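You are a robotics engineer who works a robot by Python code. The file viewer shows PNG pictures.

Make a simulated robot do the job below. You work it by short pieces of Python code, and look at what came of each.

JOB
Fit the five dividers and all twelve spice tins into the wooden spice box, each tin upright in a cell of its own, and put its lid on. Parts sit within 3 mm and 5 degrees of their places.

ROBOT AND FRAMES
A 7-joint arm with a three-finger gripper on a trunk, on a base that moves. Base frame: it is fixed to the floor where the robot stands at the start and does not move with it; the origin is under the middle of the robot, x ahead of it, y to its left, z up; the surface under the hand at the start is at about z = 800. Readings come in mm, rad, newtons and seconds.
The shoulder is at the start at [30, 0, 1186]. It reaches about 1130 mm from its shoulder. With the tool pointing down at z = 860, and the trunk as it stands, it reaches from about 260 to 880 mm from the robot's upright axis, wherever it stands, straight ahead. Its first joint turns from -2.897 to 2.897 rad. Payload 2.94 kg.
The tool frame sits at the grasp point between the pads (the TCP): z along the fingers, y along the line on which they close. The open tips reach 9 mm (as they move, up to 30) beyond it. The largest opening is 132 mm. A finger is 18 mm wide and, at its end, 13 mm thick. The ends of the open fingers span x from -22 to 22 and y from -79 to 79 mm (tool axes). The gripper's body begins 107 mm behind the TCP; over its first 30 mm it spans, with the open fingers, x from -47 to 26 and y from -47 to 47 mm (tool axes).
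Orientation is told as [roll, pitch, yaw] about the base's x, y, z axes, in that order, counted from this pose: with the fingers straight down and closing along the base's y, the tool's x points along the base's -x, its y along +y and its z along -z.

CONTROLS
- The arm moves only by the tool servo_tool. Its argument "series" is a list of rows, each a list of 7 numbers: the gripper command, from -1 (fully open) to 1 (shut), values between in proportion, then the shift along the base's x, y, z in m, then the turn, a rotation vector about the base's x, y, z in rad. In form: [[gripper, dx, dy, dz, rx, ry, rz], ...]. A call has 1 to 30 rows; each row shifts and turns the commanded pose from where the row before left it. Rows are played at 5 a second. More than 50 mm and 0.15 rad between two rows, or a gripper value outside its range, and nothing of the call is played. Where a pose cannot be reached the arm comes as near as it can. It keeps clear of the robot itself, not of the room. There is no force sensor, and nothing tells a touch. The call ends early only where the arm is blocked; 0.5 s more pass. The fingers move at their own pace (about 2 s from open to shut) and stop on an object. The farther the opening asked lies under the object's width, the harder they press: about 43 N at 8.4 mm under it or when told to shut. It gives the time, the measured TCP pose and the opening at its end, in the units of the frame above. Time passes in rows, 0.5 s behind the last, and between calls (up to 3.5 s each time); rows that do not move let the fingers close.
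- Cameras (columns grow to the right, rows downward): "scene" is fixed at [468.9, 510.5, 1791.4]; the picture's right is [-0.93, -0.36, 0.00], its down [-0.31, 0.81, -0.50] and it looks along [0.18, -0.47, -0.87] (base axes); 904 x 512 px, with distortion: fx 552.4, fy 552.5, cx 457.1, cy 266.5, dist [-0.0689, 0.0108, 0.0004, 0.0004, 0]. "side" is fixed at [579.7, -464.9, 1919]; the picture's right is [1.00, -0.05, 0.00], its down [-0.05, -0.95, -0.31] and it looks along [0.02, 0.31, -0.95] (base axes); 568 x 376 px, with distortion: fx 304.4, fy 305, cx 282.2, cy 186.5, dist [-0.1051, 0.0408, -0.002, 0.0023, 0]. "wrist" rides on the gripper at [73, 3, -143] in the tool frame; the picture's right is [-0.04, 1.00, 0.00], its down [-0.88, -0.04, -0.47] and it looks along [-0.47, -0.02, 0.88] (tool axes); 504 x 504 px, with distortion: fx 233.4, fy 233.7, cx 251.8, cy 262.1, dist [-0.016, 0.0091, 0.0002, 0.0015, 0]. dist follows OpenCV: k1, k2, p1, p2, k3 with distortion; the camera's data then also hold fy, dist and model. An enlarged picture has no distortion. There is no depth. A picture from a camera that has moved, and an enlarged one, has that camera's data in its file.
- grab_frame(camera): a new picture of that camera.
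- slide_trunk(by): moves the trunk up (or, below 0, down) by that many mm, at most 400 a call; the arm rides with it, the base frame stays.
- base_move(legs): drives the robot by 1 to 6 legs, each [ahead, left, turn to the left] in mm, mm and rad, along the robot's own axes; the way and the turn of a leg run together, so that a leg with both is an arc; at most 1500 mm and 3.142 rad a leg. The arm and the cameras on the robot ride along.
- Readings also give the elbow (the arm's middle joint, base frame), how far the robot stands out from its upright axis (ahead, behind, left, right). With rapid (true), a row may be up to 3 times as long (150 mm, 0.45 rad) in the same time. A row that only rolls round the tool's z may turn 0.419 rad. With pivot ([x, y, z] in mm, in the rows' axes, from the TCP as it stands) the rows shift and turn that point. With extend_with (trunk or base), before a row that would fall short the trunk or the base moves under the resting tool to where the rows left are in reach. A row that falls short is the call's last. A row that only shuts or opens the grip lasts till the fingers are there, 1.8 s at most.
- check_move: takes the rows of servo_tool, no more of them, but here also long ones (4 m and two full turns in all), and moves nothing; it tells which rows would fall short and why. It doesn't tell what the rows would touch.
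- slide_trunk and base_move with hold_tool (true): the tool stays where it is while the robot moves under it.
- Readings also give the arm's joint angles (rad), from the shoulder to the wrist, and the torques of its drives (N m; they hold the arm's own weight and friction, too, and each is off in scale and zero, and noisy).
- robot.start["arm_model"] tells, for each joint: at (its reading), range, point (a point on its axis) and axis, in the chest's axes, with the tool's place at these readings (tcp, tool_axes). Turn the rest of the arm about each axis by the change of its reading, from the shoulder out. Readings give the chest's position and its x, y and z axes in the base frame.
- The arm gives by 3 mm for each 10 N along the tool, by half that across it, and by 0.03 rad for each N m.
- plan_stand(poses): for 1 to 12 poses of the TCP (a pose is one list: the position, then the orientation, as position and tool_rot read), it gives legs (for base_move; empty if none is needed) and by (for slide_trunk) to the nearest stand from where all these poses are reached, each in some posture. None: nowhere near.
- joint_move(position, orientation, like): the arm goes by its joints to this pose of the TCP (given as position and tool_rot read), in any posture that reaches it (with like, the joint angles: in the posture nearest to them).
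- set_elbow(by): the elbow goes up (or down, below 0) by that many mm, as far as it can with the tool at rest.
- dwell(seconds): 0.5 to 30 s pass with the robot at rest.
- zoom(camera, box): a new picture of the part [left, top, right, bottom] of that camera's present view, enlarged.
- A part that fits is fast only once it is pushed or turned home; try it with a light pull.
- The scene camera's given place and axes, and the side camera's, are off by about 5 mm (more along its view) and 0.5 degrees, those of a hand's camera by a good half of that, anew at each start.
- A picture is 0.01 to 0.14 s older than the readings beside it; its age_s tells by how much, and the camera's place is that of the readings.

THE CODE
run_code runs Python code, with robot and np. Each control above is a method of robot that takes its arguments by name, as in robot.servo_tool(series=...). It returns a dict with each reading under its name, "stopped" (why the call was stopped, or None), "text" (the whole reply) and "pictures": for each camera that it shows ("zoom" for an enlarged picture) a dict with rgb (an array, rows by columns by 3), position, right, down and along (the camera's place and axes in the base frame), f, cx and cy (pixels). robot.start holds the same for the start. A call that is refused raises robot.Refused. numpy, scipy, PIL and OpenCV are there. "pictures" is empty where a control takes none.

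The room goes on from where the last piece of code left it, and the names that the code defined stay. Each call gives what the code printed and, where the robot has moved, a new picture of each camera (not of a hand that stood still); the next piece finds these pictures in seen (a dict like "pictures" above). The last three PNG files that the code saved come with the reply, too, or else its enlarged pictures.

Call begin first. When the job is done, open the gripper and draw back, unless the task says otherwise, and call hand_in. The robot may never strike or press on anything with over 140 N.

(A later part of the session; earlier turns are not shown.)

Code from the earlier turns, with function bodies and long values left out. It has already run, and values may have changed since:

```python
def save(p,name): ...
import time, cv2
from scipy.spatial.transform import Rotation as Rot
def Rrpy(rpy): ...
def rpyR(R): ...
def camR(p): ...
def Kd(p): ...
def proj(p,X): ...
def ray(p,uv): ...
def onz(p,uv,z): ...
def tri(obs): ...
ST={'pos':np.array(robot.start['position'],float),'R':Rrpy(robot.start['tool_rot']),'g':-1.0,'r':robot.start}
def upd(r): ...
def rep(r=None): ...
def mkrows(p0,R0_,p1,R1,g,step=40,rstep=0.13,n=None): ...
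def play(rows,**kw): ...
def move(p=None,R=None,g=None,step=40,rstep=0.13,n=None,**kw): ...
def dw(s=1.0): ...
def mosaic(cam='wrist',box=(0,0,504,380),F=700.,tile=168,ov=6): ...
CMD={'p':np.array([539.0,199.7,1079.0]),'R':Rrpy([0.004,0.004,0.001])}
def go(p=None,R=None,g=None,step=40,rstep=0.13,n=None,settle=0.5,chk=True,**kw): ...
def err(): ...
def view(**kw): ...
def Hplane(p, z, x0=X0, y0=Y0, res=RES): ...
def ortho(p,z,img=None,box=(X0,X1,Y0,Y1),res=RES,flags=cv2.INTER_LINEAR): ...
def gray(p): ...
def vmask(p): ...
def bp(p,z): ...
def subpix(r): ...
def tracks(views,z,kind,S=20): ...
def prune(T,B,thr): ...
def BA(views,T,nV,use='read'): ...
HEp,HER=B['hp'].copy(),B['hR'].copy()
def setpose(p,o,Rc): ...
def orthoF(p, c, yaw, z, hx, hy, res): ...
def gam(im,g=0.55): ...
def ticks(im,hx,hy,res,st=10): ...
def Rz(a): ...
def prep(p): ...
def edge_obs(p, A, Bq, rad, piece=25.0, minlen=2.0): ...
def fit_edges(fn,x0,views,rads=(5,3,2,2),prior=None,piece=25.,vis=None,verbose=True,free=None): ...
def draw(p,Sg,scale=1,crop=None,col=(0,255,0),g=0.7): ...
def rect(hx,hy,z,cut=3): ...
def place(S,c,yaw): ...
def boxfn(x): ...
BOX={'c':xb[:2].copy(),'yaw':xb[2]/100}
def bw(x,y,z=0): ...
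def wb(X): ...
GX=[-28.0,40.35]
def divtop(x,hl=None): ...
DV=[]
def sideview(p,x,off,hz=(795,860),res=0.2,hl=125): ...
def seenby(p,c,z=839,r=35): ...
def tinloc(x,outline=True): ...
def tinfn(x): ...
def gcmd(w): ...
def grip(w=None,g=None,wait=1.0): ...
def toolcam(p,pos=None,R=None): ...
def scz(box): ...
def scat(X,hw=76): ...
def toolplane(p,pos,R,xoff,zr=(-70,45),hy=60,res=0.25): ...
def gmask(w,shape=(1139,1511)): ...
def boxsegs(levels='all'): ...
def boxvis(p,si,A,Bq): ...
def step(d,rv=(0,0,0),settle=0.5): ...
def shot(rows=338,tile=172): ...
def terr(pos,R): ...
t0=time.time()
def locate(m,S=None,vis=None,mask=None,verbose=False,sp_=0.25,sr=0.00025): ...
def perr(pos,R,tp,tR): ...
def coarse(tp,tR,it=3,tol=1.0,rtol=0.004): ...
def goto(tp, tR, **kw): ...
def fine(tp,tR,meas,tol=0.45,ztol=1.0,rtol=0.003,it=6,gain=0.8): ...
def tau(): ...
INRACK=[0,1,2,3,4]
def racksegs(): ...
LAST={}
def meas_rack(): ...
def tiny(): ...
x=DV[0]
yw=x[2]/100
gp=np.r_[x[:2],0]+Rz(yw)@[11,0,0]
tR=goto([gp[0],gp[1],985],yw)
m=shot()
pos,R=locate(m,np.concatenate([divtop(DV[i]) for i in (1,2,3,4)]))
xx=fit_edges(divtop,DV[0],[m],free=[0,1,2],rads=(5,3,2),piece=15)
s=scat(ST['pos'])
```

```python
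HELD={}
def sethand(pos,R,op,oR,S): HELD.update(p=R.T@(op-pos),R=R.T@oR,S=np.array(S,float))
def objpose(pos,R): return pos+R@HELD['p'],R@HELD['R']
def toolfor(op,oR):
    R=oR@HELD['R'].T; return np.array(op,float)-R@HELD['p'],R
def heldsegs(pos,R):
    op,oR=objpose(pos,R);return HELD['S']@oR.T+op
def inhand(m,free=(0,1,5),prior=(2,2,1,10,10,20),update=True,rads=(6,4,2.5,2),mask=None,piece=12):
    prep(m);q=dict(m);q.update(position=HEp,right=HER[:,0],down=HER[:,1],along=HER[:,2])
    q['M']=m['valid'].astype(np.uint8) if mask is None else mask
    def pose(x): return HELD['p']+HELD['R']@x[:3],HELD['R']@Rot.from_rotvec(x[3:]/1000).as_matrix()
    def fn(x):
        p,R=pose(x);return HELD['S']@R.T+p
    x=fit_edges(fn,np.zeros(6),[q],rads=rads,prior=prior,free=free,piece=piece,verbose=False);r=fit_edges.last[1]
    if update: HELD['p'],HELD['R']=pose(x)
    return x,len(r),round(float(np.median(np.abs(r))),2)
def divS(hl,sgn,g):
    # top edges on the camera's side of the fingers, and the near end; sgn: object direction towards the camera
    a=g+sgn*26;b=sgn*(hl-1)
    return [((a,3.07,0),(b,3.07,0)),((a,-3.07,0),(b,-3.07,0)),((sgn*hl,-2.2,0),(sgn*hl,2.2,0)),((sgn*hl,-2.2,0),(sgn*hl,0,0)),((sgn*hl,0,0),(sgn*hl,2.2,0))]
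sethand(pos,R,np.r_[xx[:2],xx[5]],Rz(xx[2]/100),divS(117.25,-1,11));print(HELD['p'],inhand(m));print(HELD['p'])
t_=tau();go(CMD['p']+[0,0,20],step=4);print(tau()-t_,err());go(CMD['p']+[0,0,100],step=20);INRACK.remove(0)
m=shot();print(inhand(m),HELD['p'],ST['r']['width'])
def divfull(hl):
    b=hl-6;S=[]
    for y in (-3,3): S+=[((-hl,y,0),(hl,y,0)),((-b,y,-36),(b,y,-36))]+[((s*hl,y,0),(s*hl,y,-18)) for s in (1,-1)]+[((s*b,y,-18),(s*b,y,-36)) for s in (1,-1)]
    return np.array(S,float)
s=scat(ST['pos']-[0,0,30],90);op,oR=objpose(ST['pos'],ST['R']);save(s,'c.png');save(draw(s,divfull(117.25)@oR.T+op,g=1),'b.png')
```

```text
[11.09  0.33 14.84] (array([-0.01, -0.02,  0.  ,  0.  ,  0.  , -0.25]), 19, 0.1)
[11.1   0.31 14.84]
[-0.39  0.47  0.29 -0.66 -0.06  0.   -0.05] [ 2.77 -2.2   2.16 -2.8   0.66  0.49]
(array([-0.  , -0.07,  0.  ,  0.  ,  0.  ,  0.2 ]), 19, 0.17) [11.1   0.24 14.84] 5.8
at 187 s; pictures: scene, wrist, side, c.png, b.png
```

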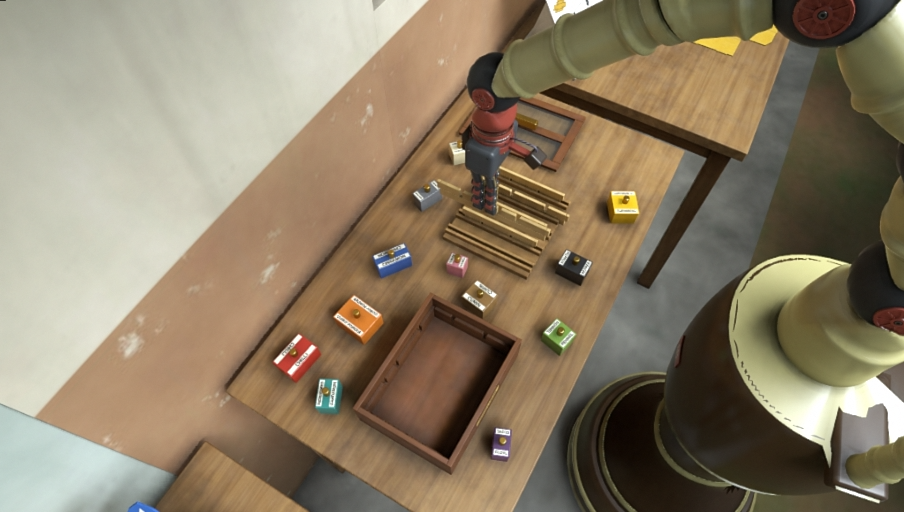

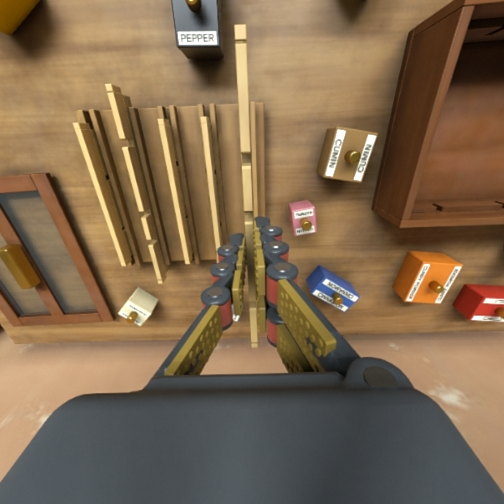

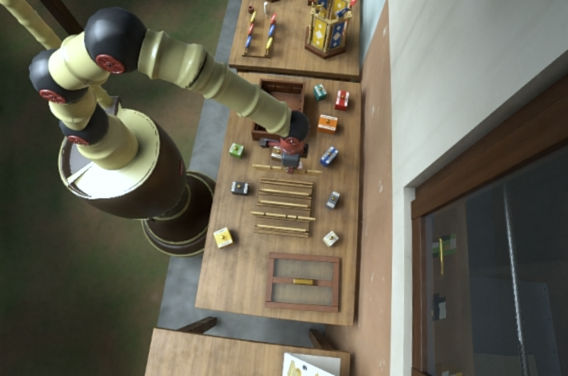

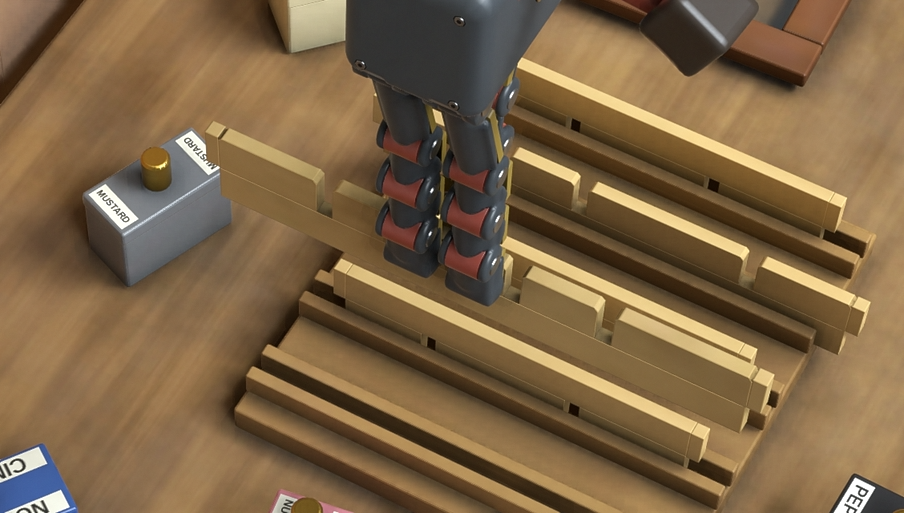

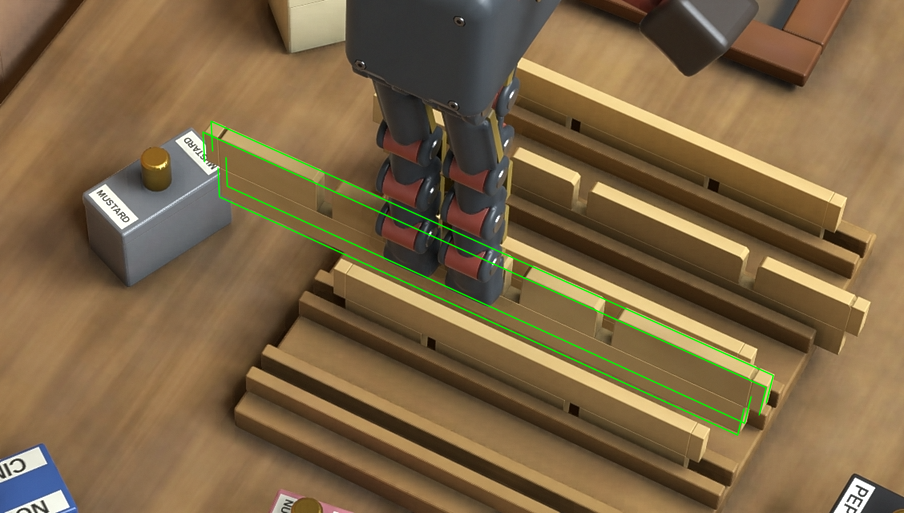

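```python
def heldmask(m,pts,grow=7):
    pos,R=m['read'];op,oR=objpose(pos,R);cam=toolcam(m,pos,R)
    uv=proj(cam,np.array(pts,float).reshape(-1,3)@oR.T+op).astype(np.int32);k=np.zeros(m['valid'].shape,np.uint8)
    cv2.fillConvexPoly(k,cv2.convexHull(uv),1);return 1-cv2.dilate(k,np.ones((2*grow+1,2*grow+1),np.uint8))
SOLIDS=[]   # placed parts, as point sets
def solidmask(m,grow=6):
    cam=toolcam(m,*m['read']);k=np.zeros(m['valid'].shape,np.uint8)
    for P in SOLIDS: cv2.fillConvexPoly(k,cv2.convexHull(proj(cam,P).astype(np.int32)),1)
    return 1-cv2.dilate(k,np.ones((2*grow+1,2*grow+1),np.uint8))
def meas_box():
    m=shot();LAST['m']=m
    ih=inhand(m,**HELD.get('kw',{}))
    pos,R=locate(m,mask=heldmask(m,HELD['hull'])*solidmask(m))
    print('   inhand',ih,'loc',m['loc'][0],m['loc'][1],round(m['loc'][2],2))
    return pos,R
def objerr(pos,R,op,oR):
    p,Ro=objpose(pos,R);return (np.array(op)-p),Rot.from_matrix(oR@Ro.T).as_rotvec()
def align(op,oR,tol=0.4,ztol=1.5,rtol=(0.005,0.005,0.0025),it=6,gain=0.8,meas=None):
    rtol=np.array(rtol)
    for i in range(it+1):
        pos,R=(meas or meas_box)();d,rv=objerr(pos,R,op,oR);db=d@Rz(BOX['yaw']);print('   obj err (box axes)',db,(rv@Rz(BOX['yaw']))*1000)
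        if (np.abs(db[:2]).max()<tol and abs(d[2])<ztol and (np.abs(rv)<rtol).all()) or i==it: break
        rv2=np.where(np.abs(rv)>rtol*0.7,rv*0.7,0)
        lever=objpose(pos,R)[0]-pos
        step(d*gain*np.array([1,1,abs(d[2])>ztol*0.6])-np.cross(rv2,lever),rv2)
    return pos,R,d
HELD['hull']=divfull(117.25)
oR=Rz(BOX['yaw']-np.pi/2);op=bw(GX[1],0,965)
tp,tR=toolfor(op,oR);goto(tp,tR,step=25,rstep=0.1)
op[2]=915;tp,tR=toolfor(op,oR);goto(tp,tR,step=15);print(coarse(tp,tR))
pos,R,d=align(op,oR)
m=LAST['m'];save(draw(m,np.concatenate([boxsegs(),heldsegs(pos,R)]),g=0.7),'a.png')
```

```text
(array([ 0.34, -0.53, -0.87]), array([-0.,  0.,  0.]))
   inhand (array([ 0.04, -0.14,  0.  ,  0.  ,  0.  , -0.78]), 19, 0.39) loc [-0.   -0.53 -1.13 -0.    0.18 -0.15] 171 0.41
   obj err (box axes) [0.41 0.04 0.21] [-3.93  1.79  5.22]
   inhand (array([-0.  , -0.02,  0.  ,  0.  ,  0.  , -0.34]), 19, 0.38) loc [-0.25  0.79 -1.91 -0.07  0.2  -0.48] 172 0.41
   obj err (box axes) [-0.67  0.65  0.28] [ 4.12  4.79 -3.13]
   inhand (array([0.  , 0.02, 0.  , 0.  , 0.  , 0.33]), 19, 0.37) loc [-0.77  0.49 -0.12 -0.04  0.07 -0.02] 172 0.36
   obj err (box axes) [0.02 0.57 0.32] [-2.92 -1.09  6.08]
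   inhand (array([-0.  , -0.  ,  0.  ,  0.  ,  0.  , -0.03]), 19, 0.39) loc [ 0.21  0.73 -0.7   0.04  0.11  0.59] 171 0.4
   obj err (box axes) [ 0.22 -0.04  0.12] [-0.99 -0.16 -2.5 ]
at 200 s; pictures: scene, wrist, side, a.png
```

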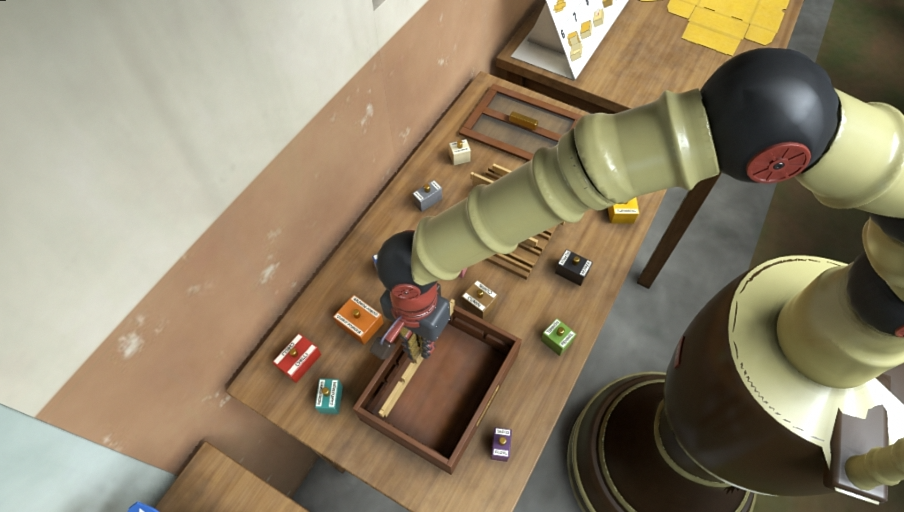

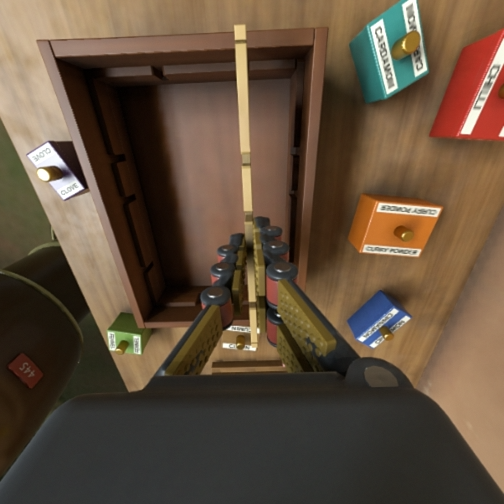

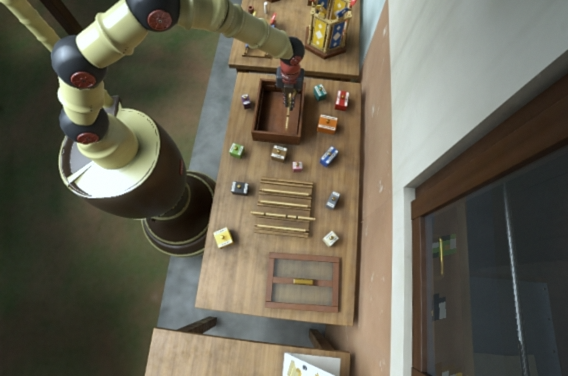

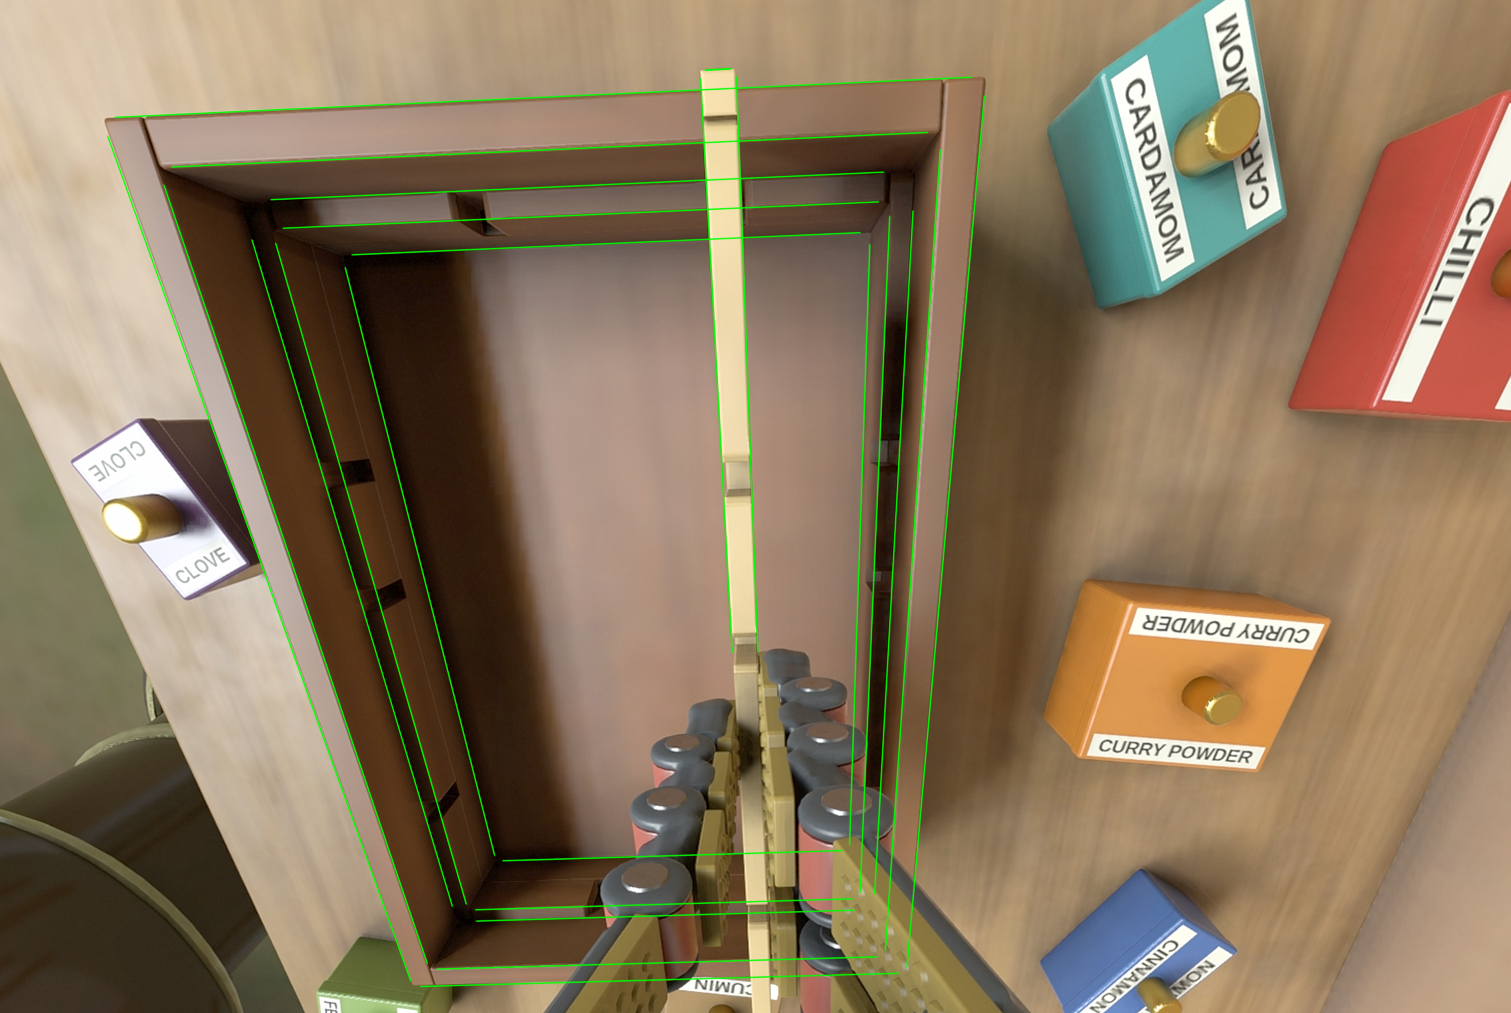

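```python
def tavg(n=3):
    a=[tau()];
    for i in range(n-1): dw(0.5);a.append(tau())
    return np.mean(a,0)
def down(dz,st=3.,lim=2.6,flim=3.5,quiet=False):
    # guarded descent; returns False when something holds the hand up
    n=int(np.ceil(abs(dz)/st));e0=ST['pos'][2]-CMD['p'][2];t0_=tavg(2);log=[]
    for i in range(n):
        step((0,0,-dz/n),settle=0.5);e=ST['pos'][2]-CMD['p'][2]-e0;dt=tau()-t0_;f=(dt[1]+dt[2])/2
        log.append('%.1f(%.1f,%.1f)'%(ST['pos'][2],e,f))
        if e>lim or f>flim:
            print('   HELD UP',' '.join(log),dt);return False
    if not quiet: print('   down',' '.join(log))
    return True
def objz(pos,R): return objpose(pos,R)[0][2]
ok=down(objz(pos,R)-897,st=6);op[2]=897;pos,R,d=align(op,oR)
ok=down(objz(pos,R)-886,st=2.5);op[2]=886
if ok: pos,R,d=align(op,oR)
s=scat(bw(40,0,860),90);save(s,'b.png');m=LAST['m'];save(gam(m['rgb'][:500,450:1050],0.7),'a.png')
```

```text
down 923.9(-0.5,-0.0) 919.8(1.3,-0.2) 913.1(0.6,-0.1)
   inhand (array([-0.01, -0.08,  0.  ,  0.  ,  0.  , -0.85]), 19, 0.47) loc [ 0.36  0.6  -0.79  0.03 -0.07  0.71] 168 0.4
   obj err (box axes) [-0.57  0.24 -0.5 ] [-1.01 -1.98 -1.77]
   inhand (array([ 0. ,  0. ,  0. ,  0. ,  0. , -0.2]), 19, 0.46) loc [-0.91 -0.34 -0.47  0.03 -0.01  2.87] 170 0.38
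   obj err (box axes) [ 0.57 -0.74 -0.51] [-0.99 -2.03 -1.72]
   inhand (array([-0.  , -0.01,  0.  ,  0.  ,  0.  , -0.08]), 19, 0.46) loc [-1.04 -0.36 -0.45  0.09  0.06  0.38] 165 0.38
   obj err (box axes) [ 0.22 -0.47 -0.63] [-1.05 -0.11 -1.15]
   inhand (array([ 0.  , -0.  ,  0.  ,  0.  ,  0.  ,  0.04]), 19, 0.48) loc [-0.69  0.48 -0.69  0.08  0.06  0.37] 167 0.42
   obj err (box axes) [-0.1   0.54 -0.79] [-1.04 -0.11 -1.18]
   inhand (array([0.  , 0.  , 0.  , 0.  , 0.  , 0.01]), 19, 0.47) loc [-0.66  0.51 -0.71  0.09  0.08  0.45] 167 0.42
   obj err (box axes) [-0.11  0.52 -0.78] [-1.04 -0.13 -1.27]
   inhand (array([ 0.  , -0.01,  0.  ,  0.  ,  0.  , -0.07]), 19, 0.49) loc [-0.24  0.3  -0.68  0.12  0.05  0.41] 167 0.4
   obj err (box axes) [-0.13 -0.09  0.19] [-1.08 -0.11 -1.17]
   down 910.0(-0.1,-0.5) 907.8(-0.2,-0.1) 907.6(1.8,-0.3) 903.9(0.2,-0.5) 901.7(0.2,0.2)
   inhand (array([-0.  , -0.06,  0.  ,  0.  ,  0.  , -0.37]), 19, 0.52) loc [-1.1  -0.52 -0.05  0.09  0.03  2.56] 163 0.48
   obj err (box axes) [-0.47 -0.95 -0.83] [-1.05 -0.09 -0.94]
   inhand (array([ 0.  , -0.  ,  0.  ,  0.  ,  0.  , -0.01]), 19, 0.57) loc [-0.25 -1.45  2.6   0.53  0.24  0.17] 144 0.44
   obj err (box axes) [-2.67  1.04 -3.39] [-1.46 -0.36 -0.54]
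   inhand (array([-0.  , -0.01,  0.  ,  0.  ,  0.  , -0.22]), 19, 0.5) loc [-1.32  0.11 -1.21  0.31  0.05  1.94] 159 0.4
   obj err (box axes) [ 2.7  -0.35  3.62] [-1.26 -0.14 -0.09]
   inhand (array([ 0.  , -0.01,  0.  ,  0.  ,  0.  , -0.17]), 19, 0.51) loc [-0.34 -0.71 -0.4   0.06  0.04  2.37] 160 0.45
   obj err (box axes) [ 0.67 -0.77  0.72] [-1.02 -0.09 -0.35]
   inhand (array([-0.  ,  0.01,  0.  ,  0.  ,  0.  ,  0.14]), 19, 0.46) loc [-1.02 -0.06 -1.37  0.12  0.    0.23] 159 0.43
   obj err (box axes) [ 0.18 -0.49  0.69] [-1.09 -0.06 -0.36]
   inhand (array([0.  , 0.01, 0.  , 0.  , 0.  , 0.37]), 19, 0.56) loc [-0.55  1.43 -0.94  0.16  0.01  0.24] 163 0.44
   obj err (box axes) [-0.47 -0.09  0.36] [-1.13 -0.08 -0.74]
   inhand (array([-0.  ,  0.01,  0.  ,  0.  ,  0.  ,  0.08]), 19, 0.53) loc [ 0.58 -0.66  0.05  0.14  0.03  0.52] 162 0.41
   obj err (box axes) [-0.21  0.56  0.36] [-1.1  -0.09 -1.1 ]
at 220 s; pictures: scene, wrist, side, b.png, a.png
```

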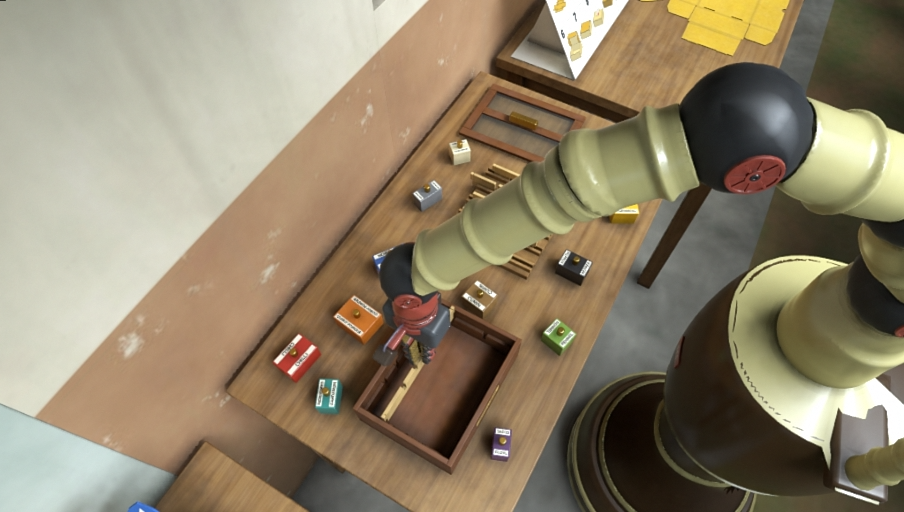

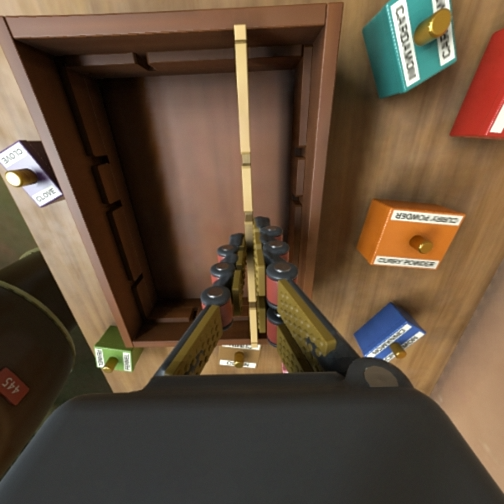

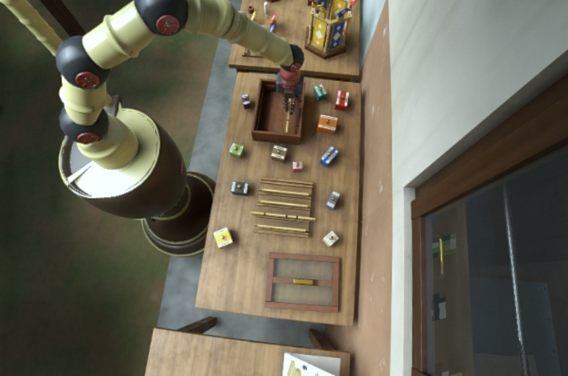

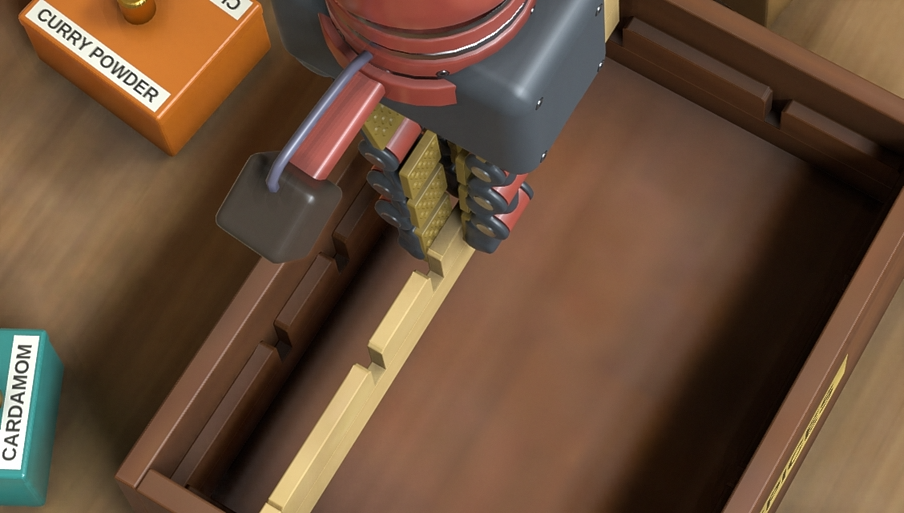

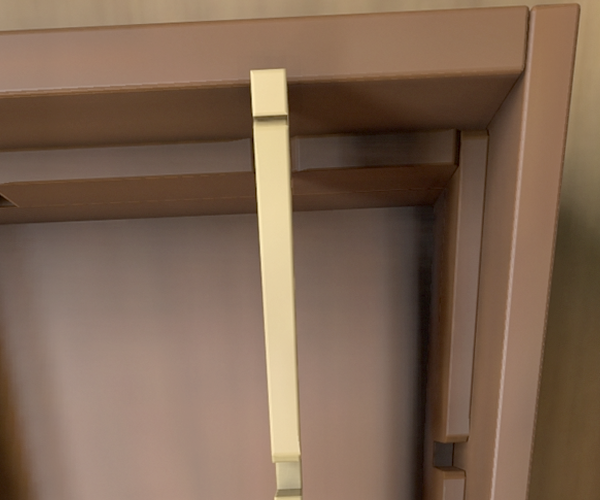

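```python
def locate(m,S=None,vis=None,mask=None,verbose=False,sp_=0.25,sr=0.00025):
    p0,R0_=m['read'];prep(m);q=dict(m)
    if S is None: S=boxsegs();vis=boxvis
    if mask is not None: q['M']=m['M']*mask
    def T(x): return Rot.from_rotvec(x[3:]/1000).as_matrix()
    fn=lambda x:((S-(p0+x[:3]))@T(x))+p0
    best=None;res_=[]
    for s0 in ([0,0,-0.5],[0.9,0.9,-0.5],[-0.9,0.9,-0.5],[0.9,-0.9,-0.5],[-0.9,-0.9,-0.5]):
        f2=lambda x:fn(x+np.r_[s0,0,0,0])
        x=fit_edges(f2,np.zeros(6),[toolcam(q,p0,R0_)],rads=(6,3.5,2.5,2),prior=[sp_*2]*3+[sr*1000]*3,vis=vis,piece=15,verbose=verbose)+np.r_[s0,0,0,0]
        r=fit_edges.last[1];sc_=np.exp(-0.5*(r/0.9)**2).sum()
        res_.append((sc_,x,len(r),float(np.median(np.abs(r)))))
        res_.sort(key=lambda t:-t[0])
        if len(res_)>=3 and np.abs(res_[0][1][:3]-res_[1][1][:3]).max()<0.2: break
    sc_,x,n,md=res_[0];pos=p0+x[:3];R=T(x)@R0_
    m['true']=(pos,R);m['loc']=(x,n,md)
    m.update({k:v for k,v in toolcam(m,pos,R).items() if k in('position','right','down','along')})
    return pos,R
def meas_box():
    m=shot();LAST['m']=m
    ih=inhand(m,**HELD.get('kw',{}))
    pos,R=locate(m,mask=heldmask(m,HELD['hull'])*solidmask(m))
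    LAST['info']='ih %s %d %.2f | loc %s %d %.2f'%(np.round(ih[0][list(HELD.get('kw',{}).get('free',(0,1,5)))],2),ih[1],ih[2],np.round(m['loc'][0][:3],1),m['loc'][1],m['loc'][2])
    return pos,R
def align(op,oR,tol=0.5,ztol=1.8,rtol=(0.006,0.006,0.003),it=5,gain=0.65,meas=None,mx=1.2):
    rtol=np.array(rtol)
    for i in range(it+1):
        pos,R=(meas or meas_box)();d,rv=objerr(pos,R,op,oR);db=d@Rz(BOX['yaw']);print('   z%.0f err'%op[2],db,np.round((rv@Rz(BOX['yaw']))*1000,1),LAST['info'])
        if (np.abs(db[:2]).max()<tol and abs(d[2])<ztol and (np.abs(rv)<rtol).all()) or i==it: break
        rv2=np.where(np.abs(rv)>rtol*0.7,rv*0.55,0)
        lever=objpose(pos,R)[0]-pos
        step(np.clip(d*gain,-mx,mx)*np.array([1,1,abs(d[2])>ztol*0.6])-np.cross(rv2,lever),rv2)
    return pos,R,d
op[2]=886;pos,R,d=align(op,oR)
ok=down(objz(pos,R)-868,st=3);op[2]=868
if ok:
    pos,R,d=align(op,oR)
    ok=down(objz(pos,R)-858,st=2.5);op[2]=858
    pos,R,d=align(op,oR,it=0)
s=scat(bw(40,60,860),90);save(s,'b.png');m=LAST['m'];save(gam(m['rgb'][:500,450:1050],0.7),'a.png')
```

```text
z886 err [-0.25  0.24  0.28] [-0.2 -0.  -1.7] ih [0.   0.   0.02] 19 0.53 | loc [ 0.7 -0.3  0.1] 165 0.43
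   down 898.6(1.2,0.2) 894.2(-0.3,-0.5) 893.2(1.7,1.1) 890.6(2.0,1.6) 887.3(1.7,0.7) 883.4(0.7,0.8)
   z868 err [0.26 0.65 0.63] [-1.3 -3.   0.8] ih [-0.03  0.03 -0.98] 19 0.52 | loc [-1.5  0.8 -1.2] 147 0.44
   z868 err [1.21 0.68 0.6 ] [-2.6 -1.3 -1.1] ih [-0.   -0.03  0.49] 19 0.51 | loc [-1.4  0.7 -0.5] 150 0.43
   z868 err [0.05 0.13 0.52] [ 1.2 -2.7  2. ] ih [ 0.01  0.02 -0.07] 19 0.53 | loc [-0.2 -0.1  0.1] 146 0.42
   down 880.5(0.7,0.3) 879.4(1.9,0.6) 876.2(1.1,-0.5) 875.1(2.4,-0.1)
   z858 err [ 0.07  0.01 -0.78] [ 2.1 -4.   2.2] ih [ 0.02  0.02 -0.38] 19 0.50 | loc [-0.4  0.1 -1.5] 141 0.41
at 233 s; pictures: scene, wrist, side, b.png, a.png
```

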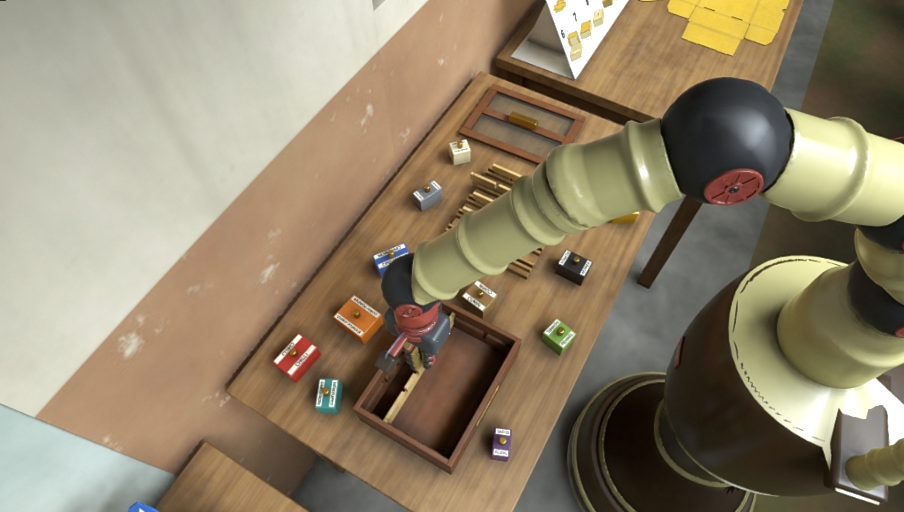

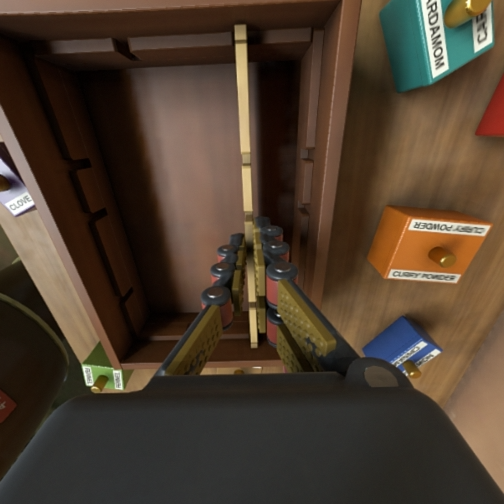

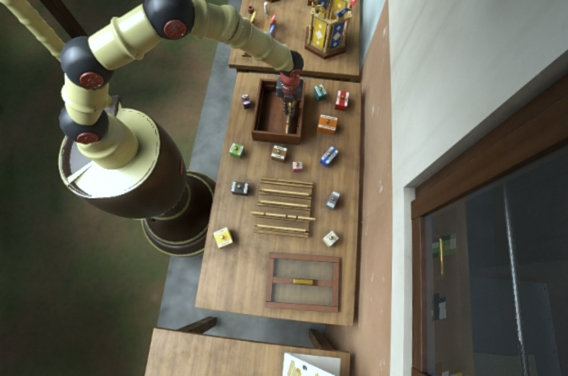

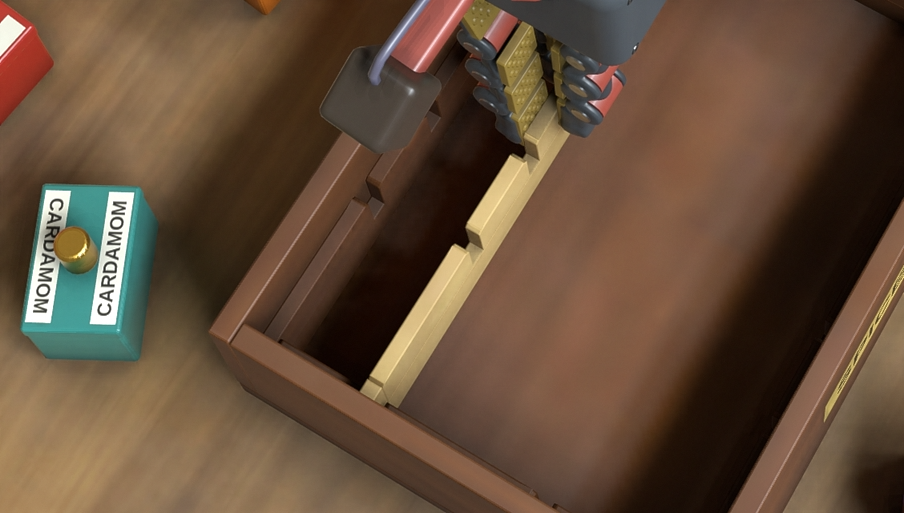

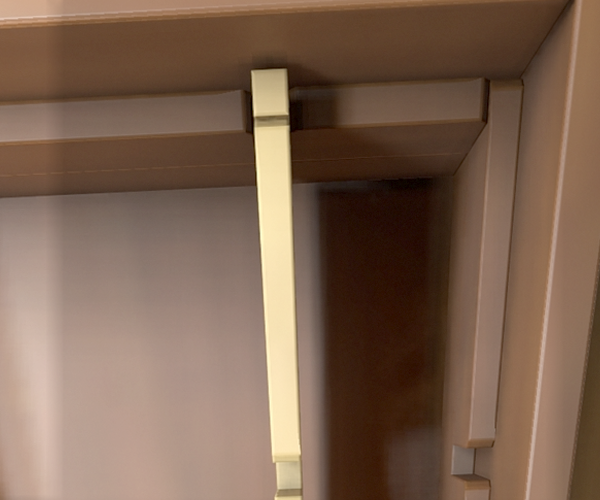

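```python
ok=down(objz(pos,R)-850,st=3);op[2]=850;pos,R,d=align(op,oR,it=0)
ok=down(objz(pos,R)-844.5,st=1.5,lim=3.2,flim=5);op[2]=846.4;pos,R,d=align(op,oR,it=0);print(tau(),err())
m=LAST['m'];save(gam(m['rgb'][:500,450:1050],0.7),'a.png')
```

```text
down 870.8(-1.4,-0.7) 867.9(-1.3,-0.6) 866.7(0.4,-0.0)
   z850 err [-0.19  0.26  0.59] [-0.9 -3.9  0.5] ih [0.   0.28 1.98] 19 0.30 | loc [-1.7  0.8 -2.5] 130 0.50
   down 863.8(-1.7,-0.1) 862.5(-1.7,-0.5) 862.9(-0.1,-0.2) 861.2(-0.6,1.1)
   z846 err [-0.16  0.18  0.1 ] [-0.9 -2.1 -0.2] ih [0.   0.01 0.67] 19 0.22 | loc [-1.3  0.4 -0.1] 128 0.47
[  1.23 -33.55 -24.41  -9.97  -0.63  -0.76  -0.01] [ 2.28 -1.77  2.37 -3.77  3.18 -0.45]
at 241 s; pictures: scene, wrist, side, a.png
```

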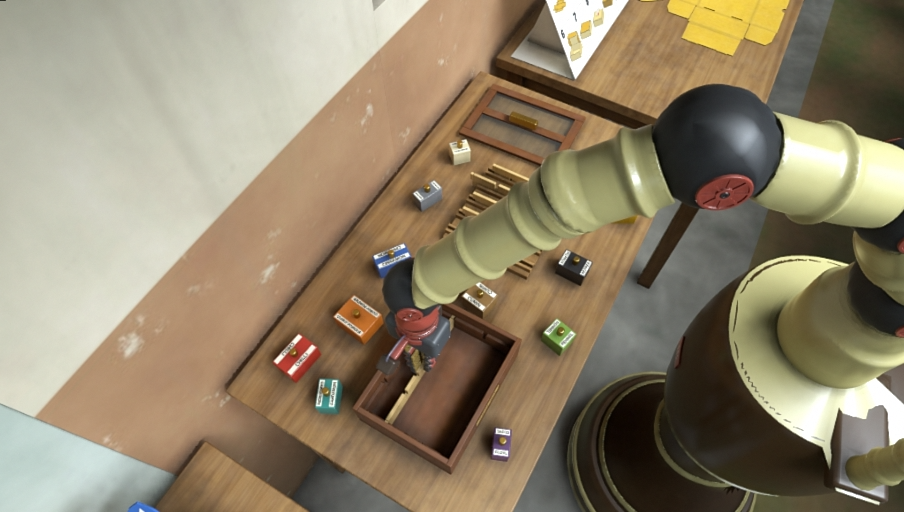

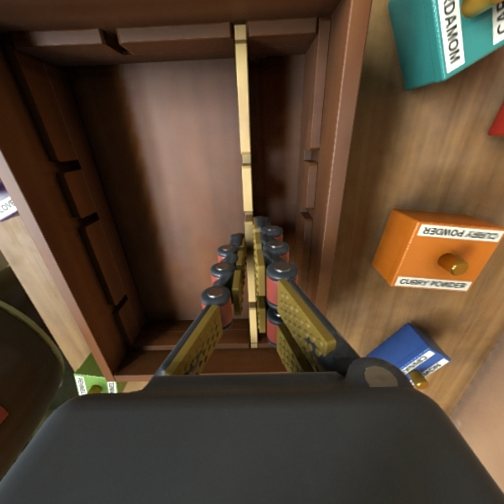

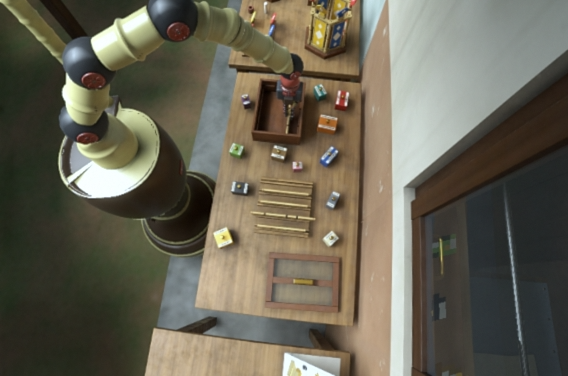

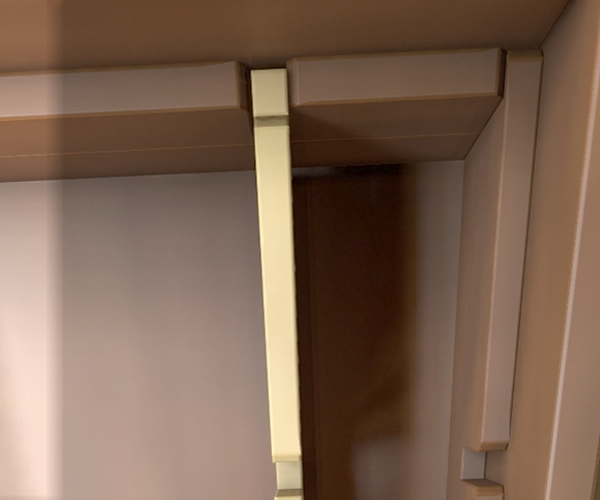

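```python
t_=tavg();step((0,0,-2));print(tavg()-t_,err());pos,R,d=align(op,oR,it=0)
step((0,0,1.5));print(grip(20));go(CMD['p']+[0,0,25],step=6);go(CMD['p']+[0,0,75],step=20)
def divsolid(x): 
    return np.array([(a*x[3],b*3,x[5]+c) for a in(1,-1) for b in (1,-1) for c in (0,-36)])@Rz(x[2]/100).T+[x[0],x[1],0]
PL={}
def checkdiv(name,op,oR,hl,m=None):
    x0=np.array([op[0],op[1],np.arctan2(oR[1,0],oR[0,0])*100,hl,3.07,846.4])
    if m is None: m=shot();locate(m,mask=solidmask(m))
    x=fit_edges(divtop,x0,[m],free=[0,1,2,5],rads=(4,3,2),piece=12,verbose=False)
    print(name,'in box',wb([x[0],x[1],x[5]]),'yaw err mrad',(x[2]-x0[2])*10,len(fit_edges.last[1]));PL[name]=x;return m,x0
m,x0=checkdiv('L1',op,oR,117.25);SOLIDS.append(divsolid(x0))
save(gam(m['rgb'][:,200:1200],0.7),'a.png')
```

```text
[ 0.09  2.82  1.81  0.38 -0.17 -0.51  0.03] [ 2.28 -1.67  4.27 -3.44  5.15 -0.44]
   z846 err [-0.22  0.09  0.32] [-1.  -4.  -0.6] ih [-0.01 -0.01 -0.03] 19 0.23 | loc [-1.2  0.3 -0.2] 126 0.45
20.2
L1 in box [ 40.63  -0.39 847.08] yaw err mrad -0.2885019463386129 40
at 251 s; pictures: scene, wrist, side, a.png
```

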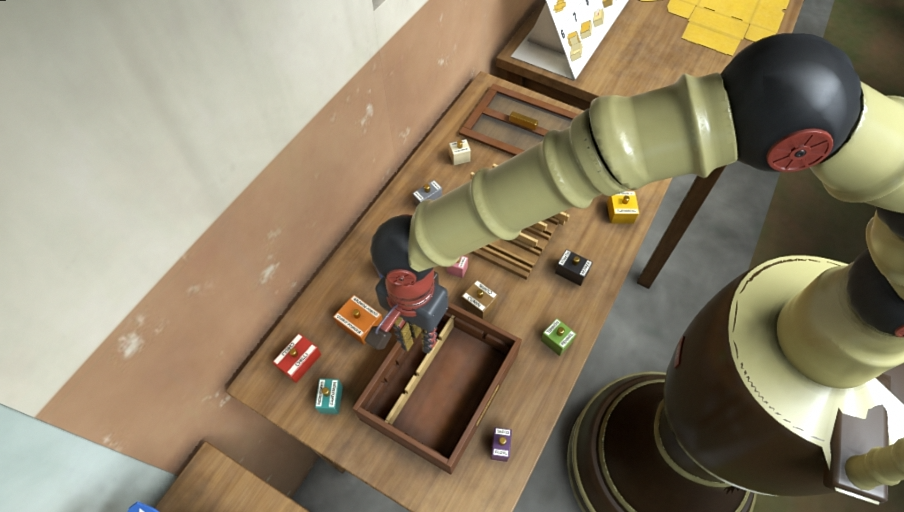

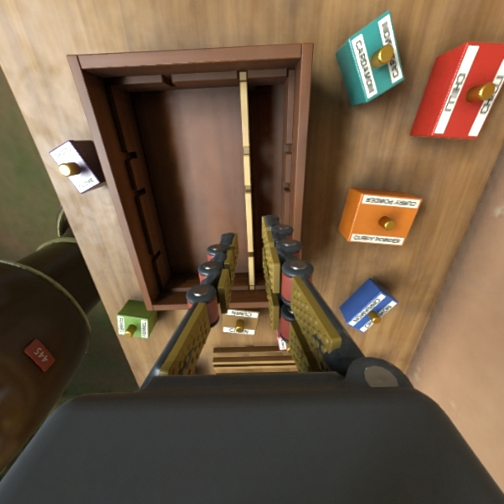

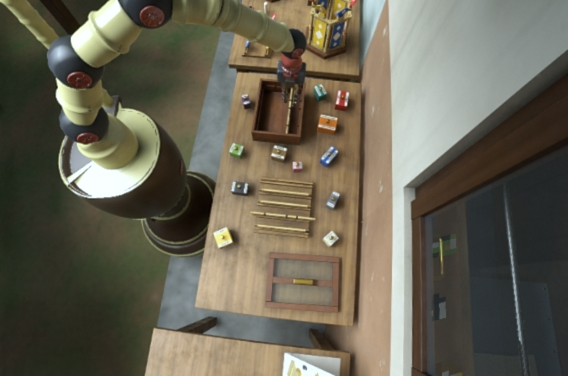

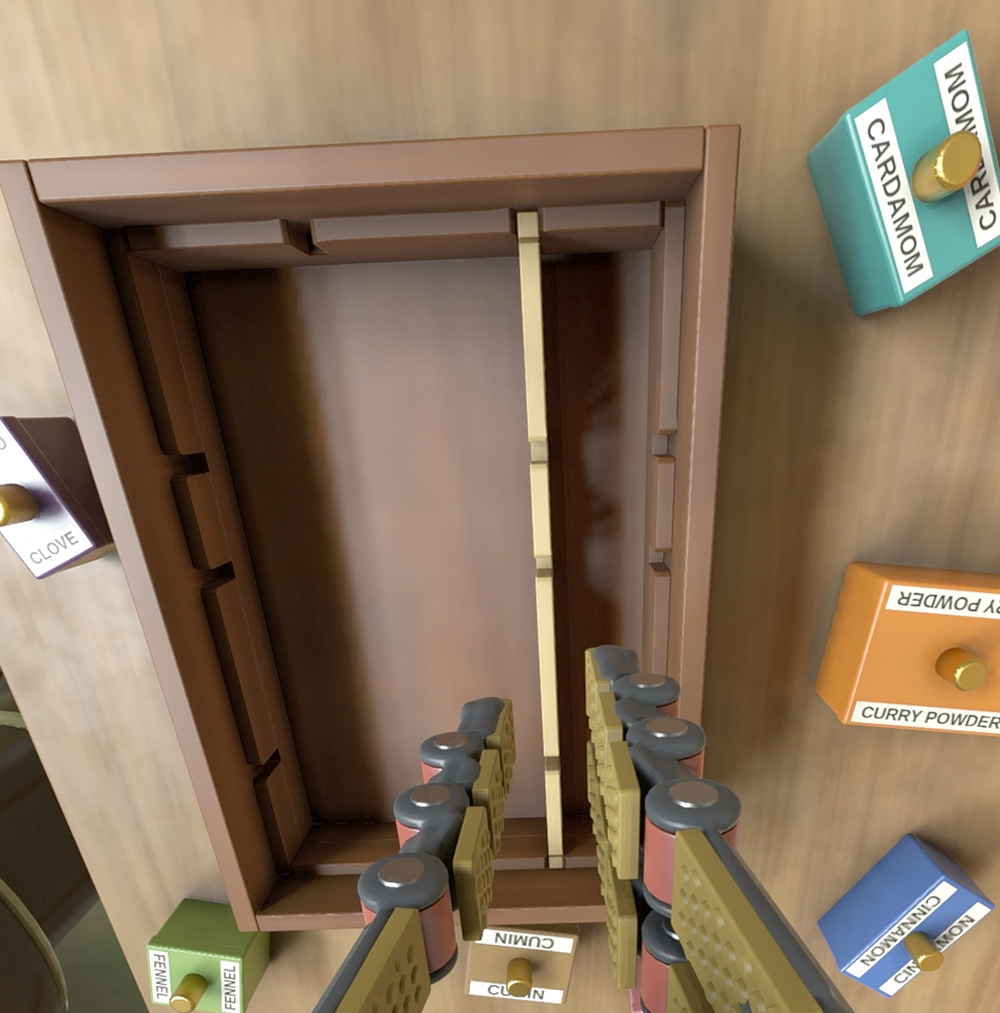

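```python
def pickdiv(i,gu):
    x=DV[i];yw=x[2]/100;hl=x[3]
    gp=np.r_[x[:2],0]+Rz(yw)@[gu,0,0]
    if abs(ST['r']['width']-24)>5: grip(24)
    tR=goto([gp[0],gp[1],975],yw);goto([gp[0],gp[1],893],yw,step=25);coarse([gp[0],gp[1],893],tR)
    fine([gp[0],gp[1],893],tR,meas_rack,tol=0.9,ztol=2,rtol=0.005,gain=0.7)
    assert down(29,st=10)
    gp[2]=864;pos,R=fine(gp,tR,meas_rack,tol=0.55,ztol=1.3,rtol=0.004,gain=0.65)
    m0=LAST['m'];pos0,R0_=pos,R
    print('width',grip(12),grip(g=1))
    m=shot();others=[j for j in INRACK if j!=i]
    if others: pos,R=locate(m,np.concatenate([divtop(DV[j]) for j in others]))
    else: m.update({k:v for k,v in toolcam(m,pos0,R0_).items() if k in('position','right','down','along')})
    m['M']=prep(m)['M']
    xx=fit_edges(divtop,DV[i],[m],free=[0,1,2],rads=(5,3,2),piece=15,verbose=False);print('moved by closing',(xx-DV[i])[:3],pos-pos0)
    sethand(pos,R,np.r_[xx[:2],xx[5]],Rz(xx[2]/100),divS(hl,-1,gu));HELD['hull']=divfull(hl);HELD['kw']={};print(inhand(m),HELD['p'])
    t_=tau();go(CMD['p']+[0,0,20],step=4);print('lift',tau()-t_);go(CMD['p']+[0,0,100],step=20);INRACK.remove(i)
    m=shot();print(inhand(m),HELD['p'],ST['r']['width'])
def overbox(op,oR,z=915):
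    op=op.copy();op[2]=965;tp,tR=toolfor(op,oR)
    # turn by the way that stays inside the wrist's range
    y0=rpyR(CMD['R'])[2];y1=rpyR(tR)[2]
    if y1<-2.4: y1+=2*np.pi
    if abs(y1-y0)>2.0: go((CMD['p']+tp)/2,(y0+y1)/2,step=25,rstep=0.1,settle=0)
    goto(tp,tR,step=25,rstep=0.1)
    op[2]=z;tp,tR=toolfor(op,oR);goto(tp,tR,step=15);coarse(tp,tR)
    return align(op,oR,tol=0.7)
pickdiv(3,-11)
oR=Rz(BOX['yaw']+np.pi/2);op=bw(GX[0],0,915);pos,R,d=overbox(op,oR)
m=LAST['m'];save(draw(m,np.concatenate([boxsegs(),heldsegs(pos,R)]),g=0.7,crop=(200,0,1400,1013)),'a.png')
```

```text
err [1.23 1.08 0.56] [ 1.94 -0.33 -1.  ]
   err [ 0.7  -0.02  0.28] [ 1.92 -0.31 -0.68]
   down 881.9(-1.0,-0.1) 872.2(-1.1,-0.5) 862.6(-1.0,-0.0)
   err [0.07 0.4  1.26] [ 1.89 -0.31 -0.6 ]
width 11.9 5.9
moved by closing [-0.05 -0.25  0.1 ] [ 0.47 -0.06  0.16]
(array([0.  , 0.04, 0.  , 0.  , 0.  , 0.42]), 17, 0.11) [-10.59   0.2   14.09]
lift [ 0.56  0.71  0.02 -0.79 -0.08 -0.13  0.01]
(array([-0.01, -0.27,  0.  ,  0.  ,  0.  , -2.33]), 17, 0.12) [-10.58  -0.07  14.09] 5.9
   z915 err [ 0.17 -1.35 -0.1 ] [-2.1 -1.1 -5.1] ih [-0.01  0.58  2.76] 17 0.15 | loc [ 0.7  0.3 -0.2] 162 0.29
   z915 err [-0.03 -1.04 -0.17] [-4.9  0.8 -6. ] ih [-0.   0.   0.1] 17 0.13 | loc [ 0.3  0.3 -0.2] 163 0.30
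   z915 err [-0.2  -0.02 -0.38] [-2.3 -3.5  3.4] ih [-0.    0.01  0.16] 17 0.13 | loc [-0.3  0.8  0.7] 161 0.23
   z915 err [-0.2  -0.02 -0.39] [-2.3 -3.6  3.2] ih [-0.    0.01  0.17] 17 0.16 | loc [-0.3  0.8  0.7] 161 0.24
   z915 err [-0.21 -0.04 -0.4 ] [-2.3 -3.6  3.3] ih [-0. -0. -0.] 17 0.15 | loc [-0.3  0.8  0.7] 161 0.25
   z915 err [ 1.01 -0.1  -0.31] [-1.  -1.2 -6. ] ih [ 0.   -0.01 -0.11] 17 0.14 | loc [-0.   1.9 -0.6] 165 0.33
at 287 s; pictures: scene, wrist, side, a.png
```

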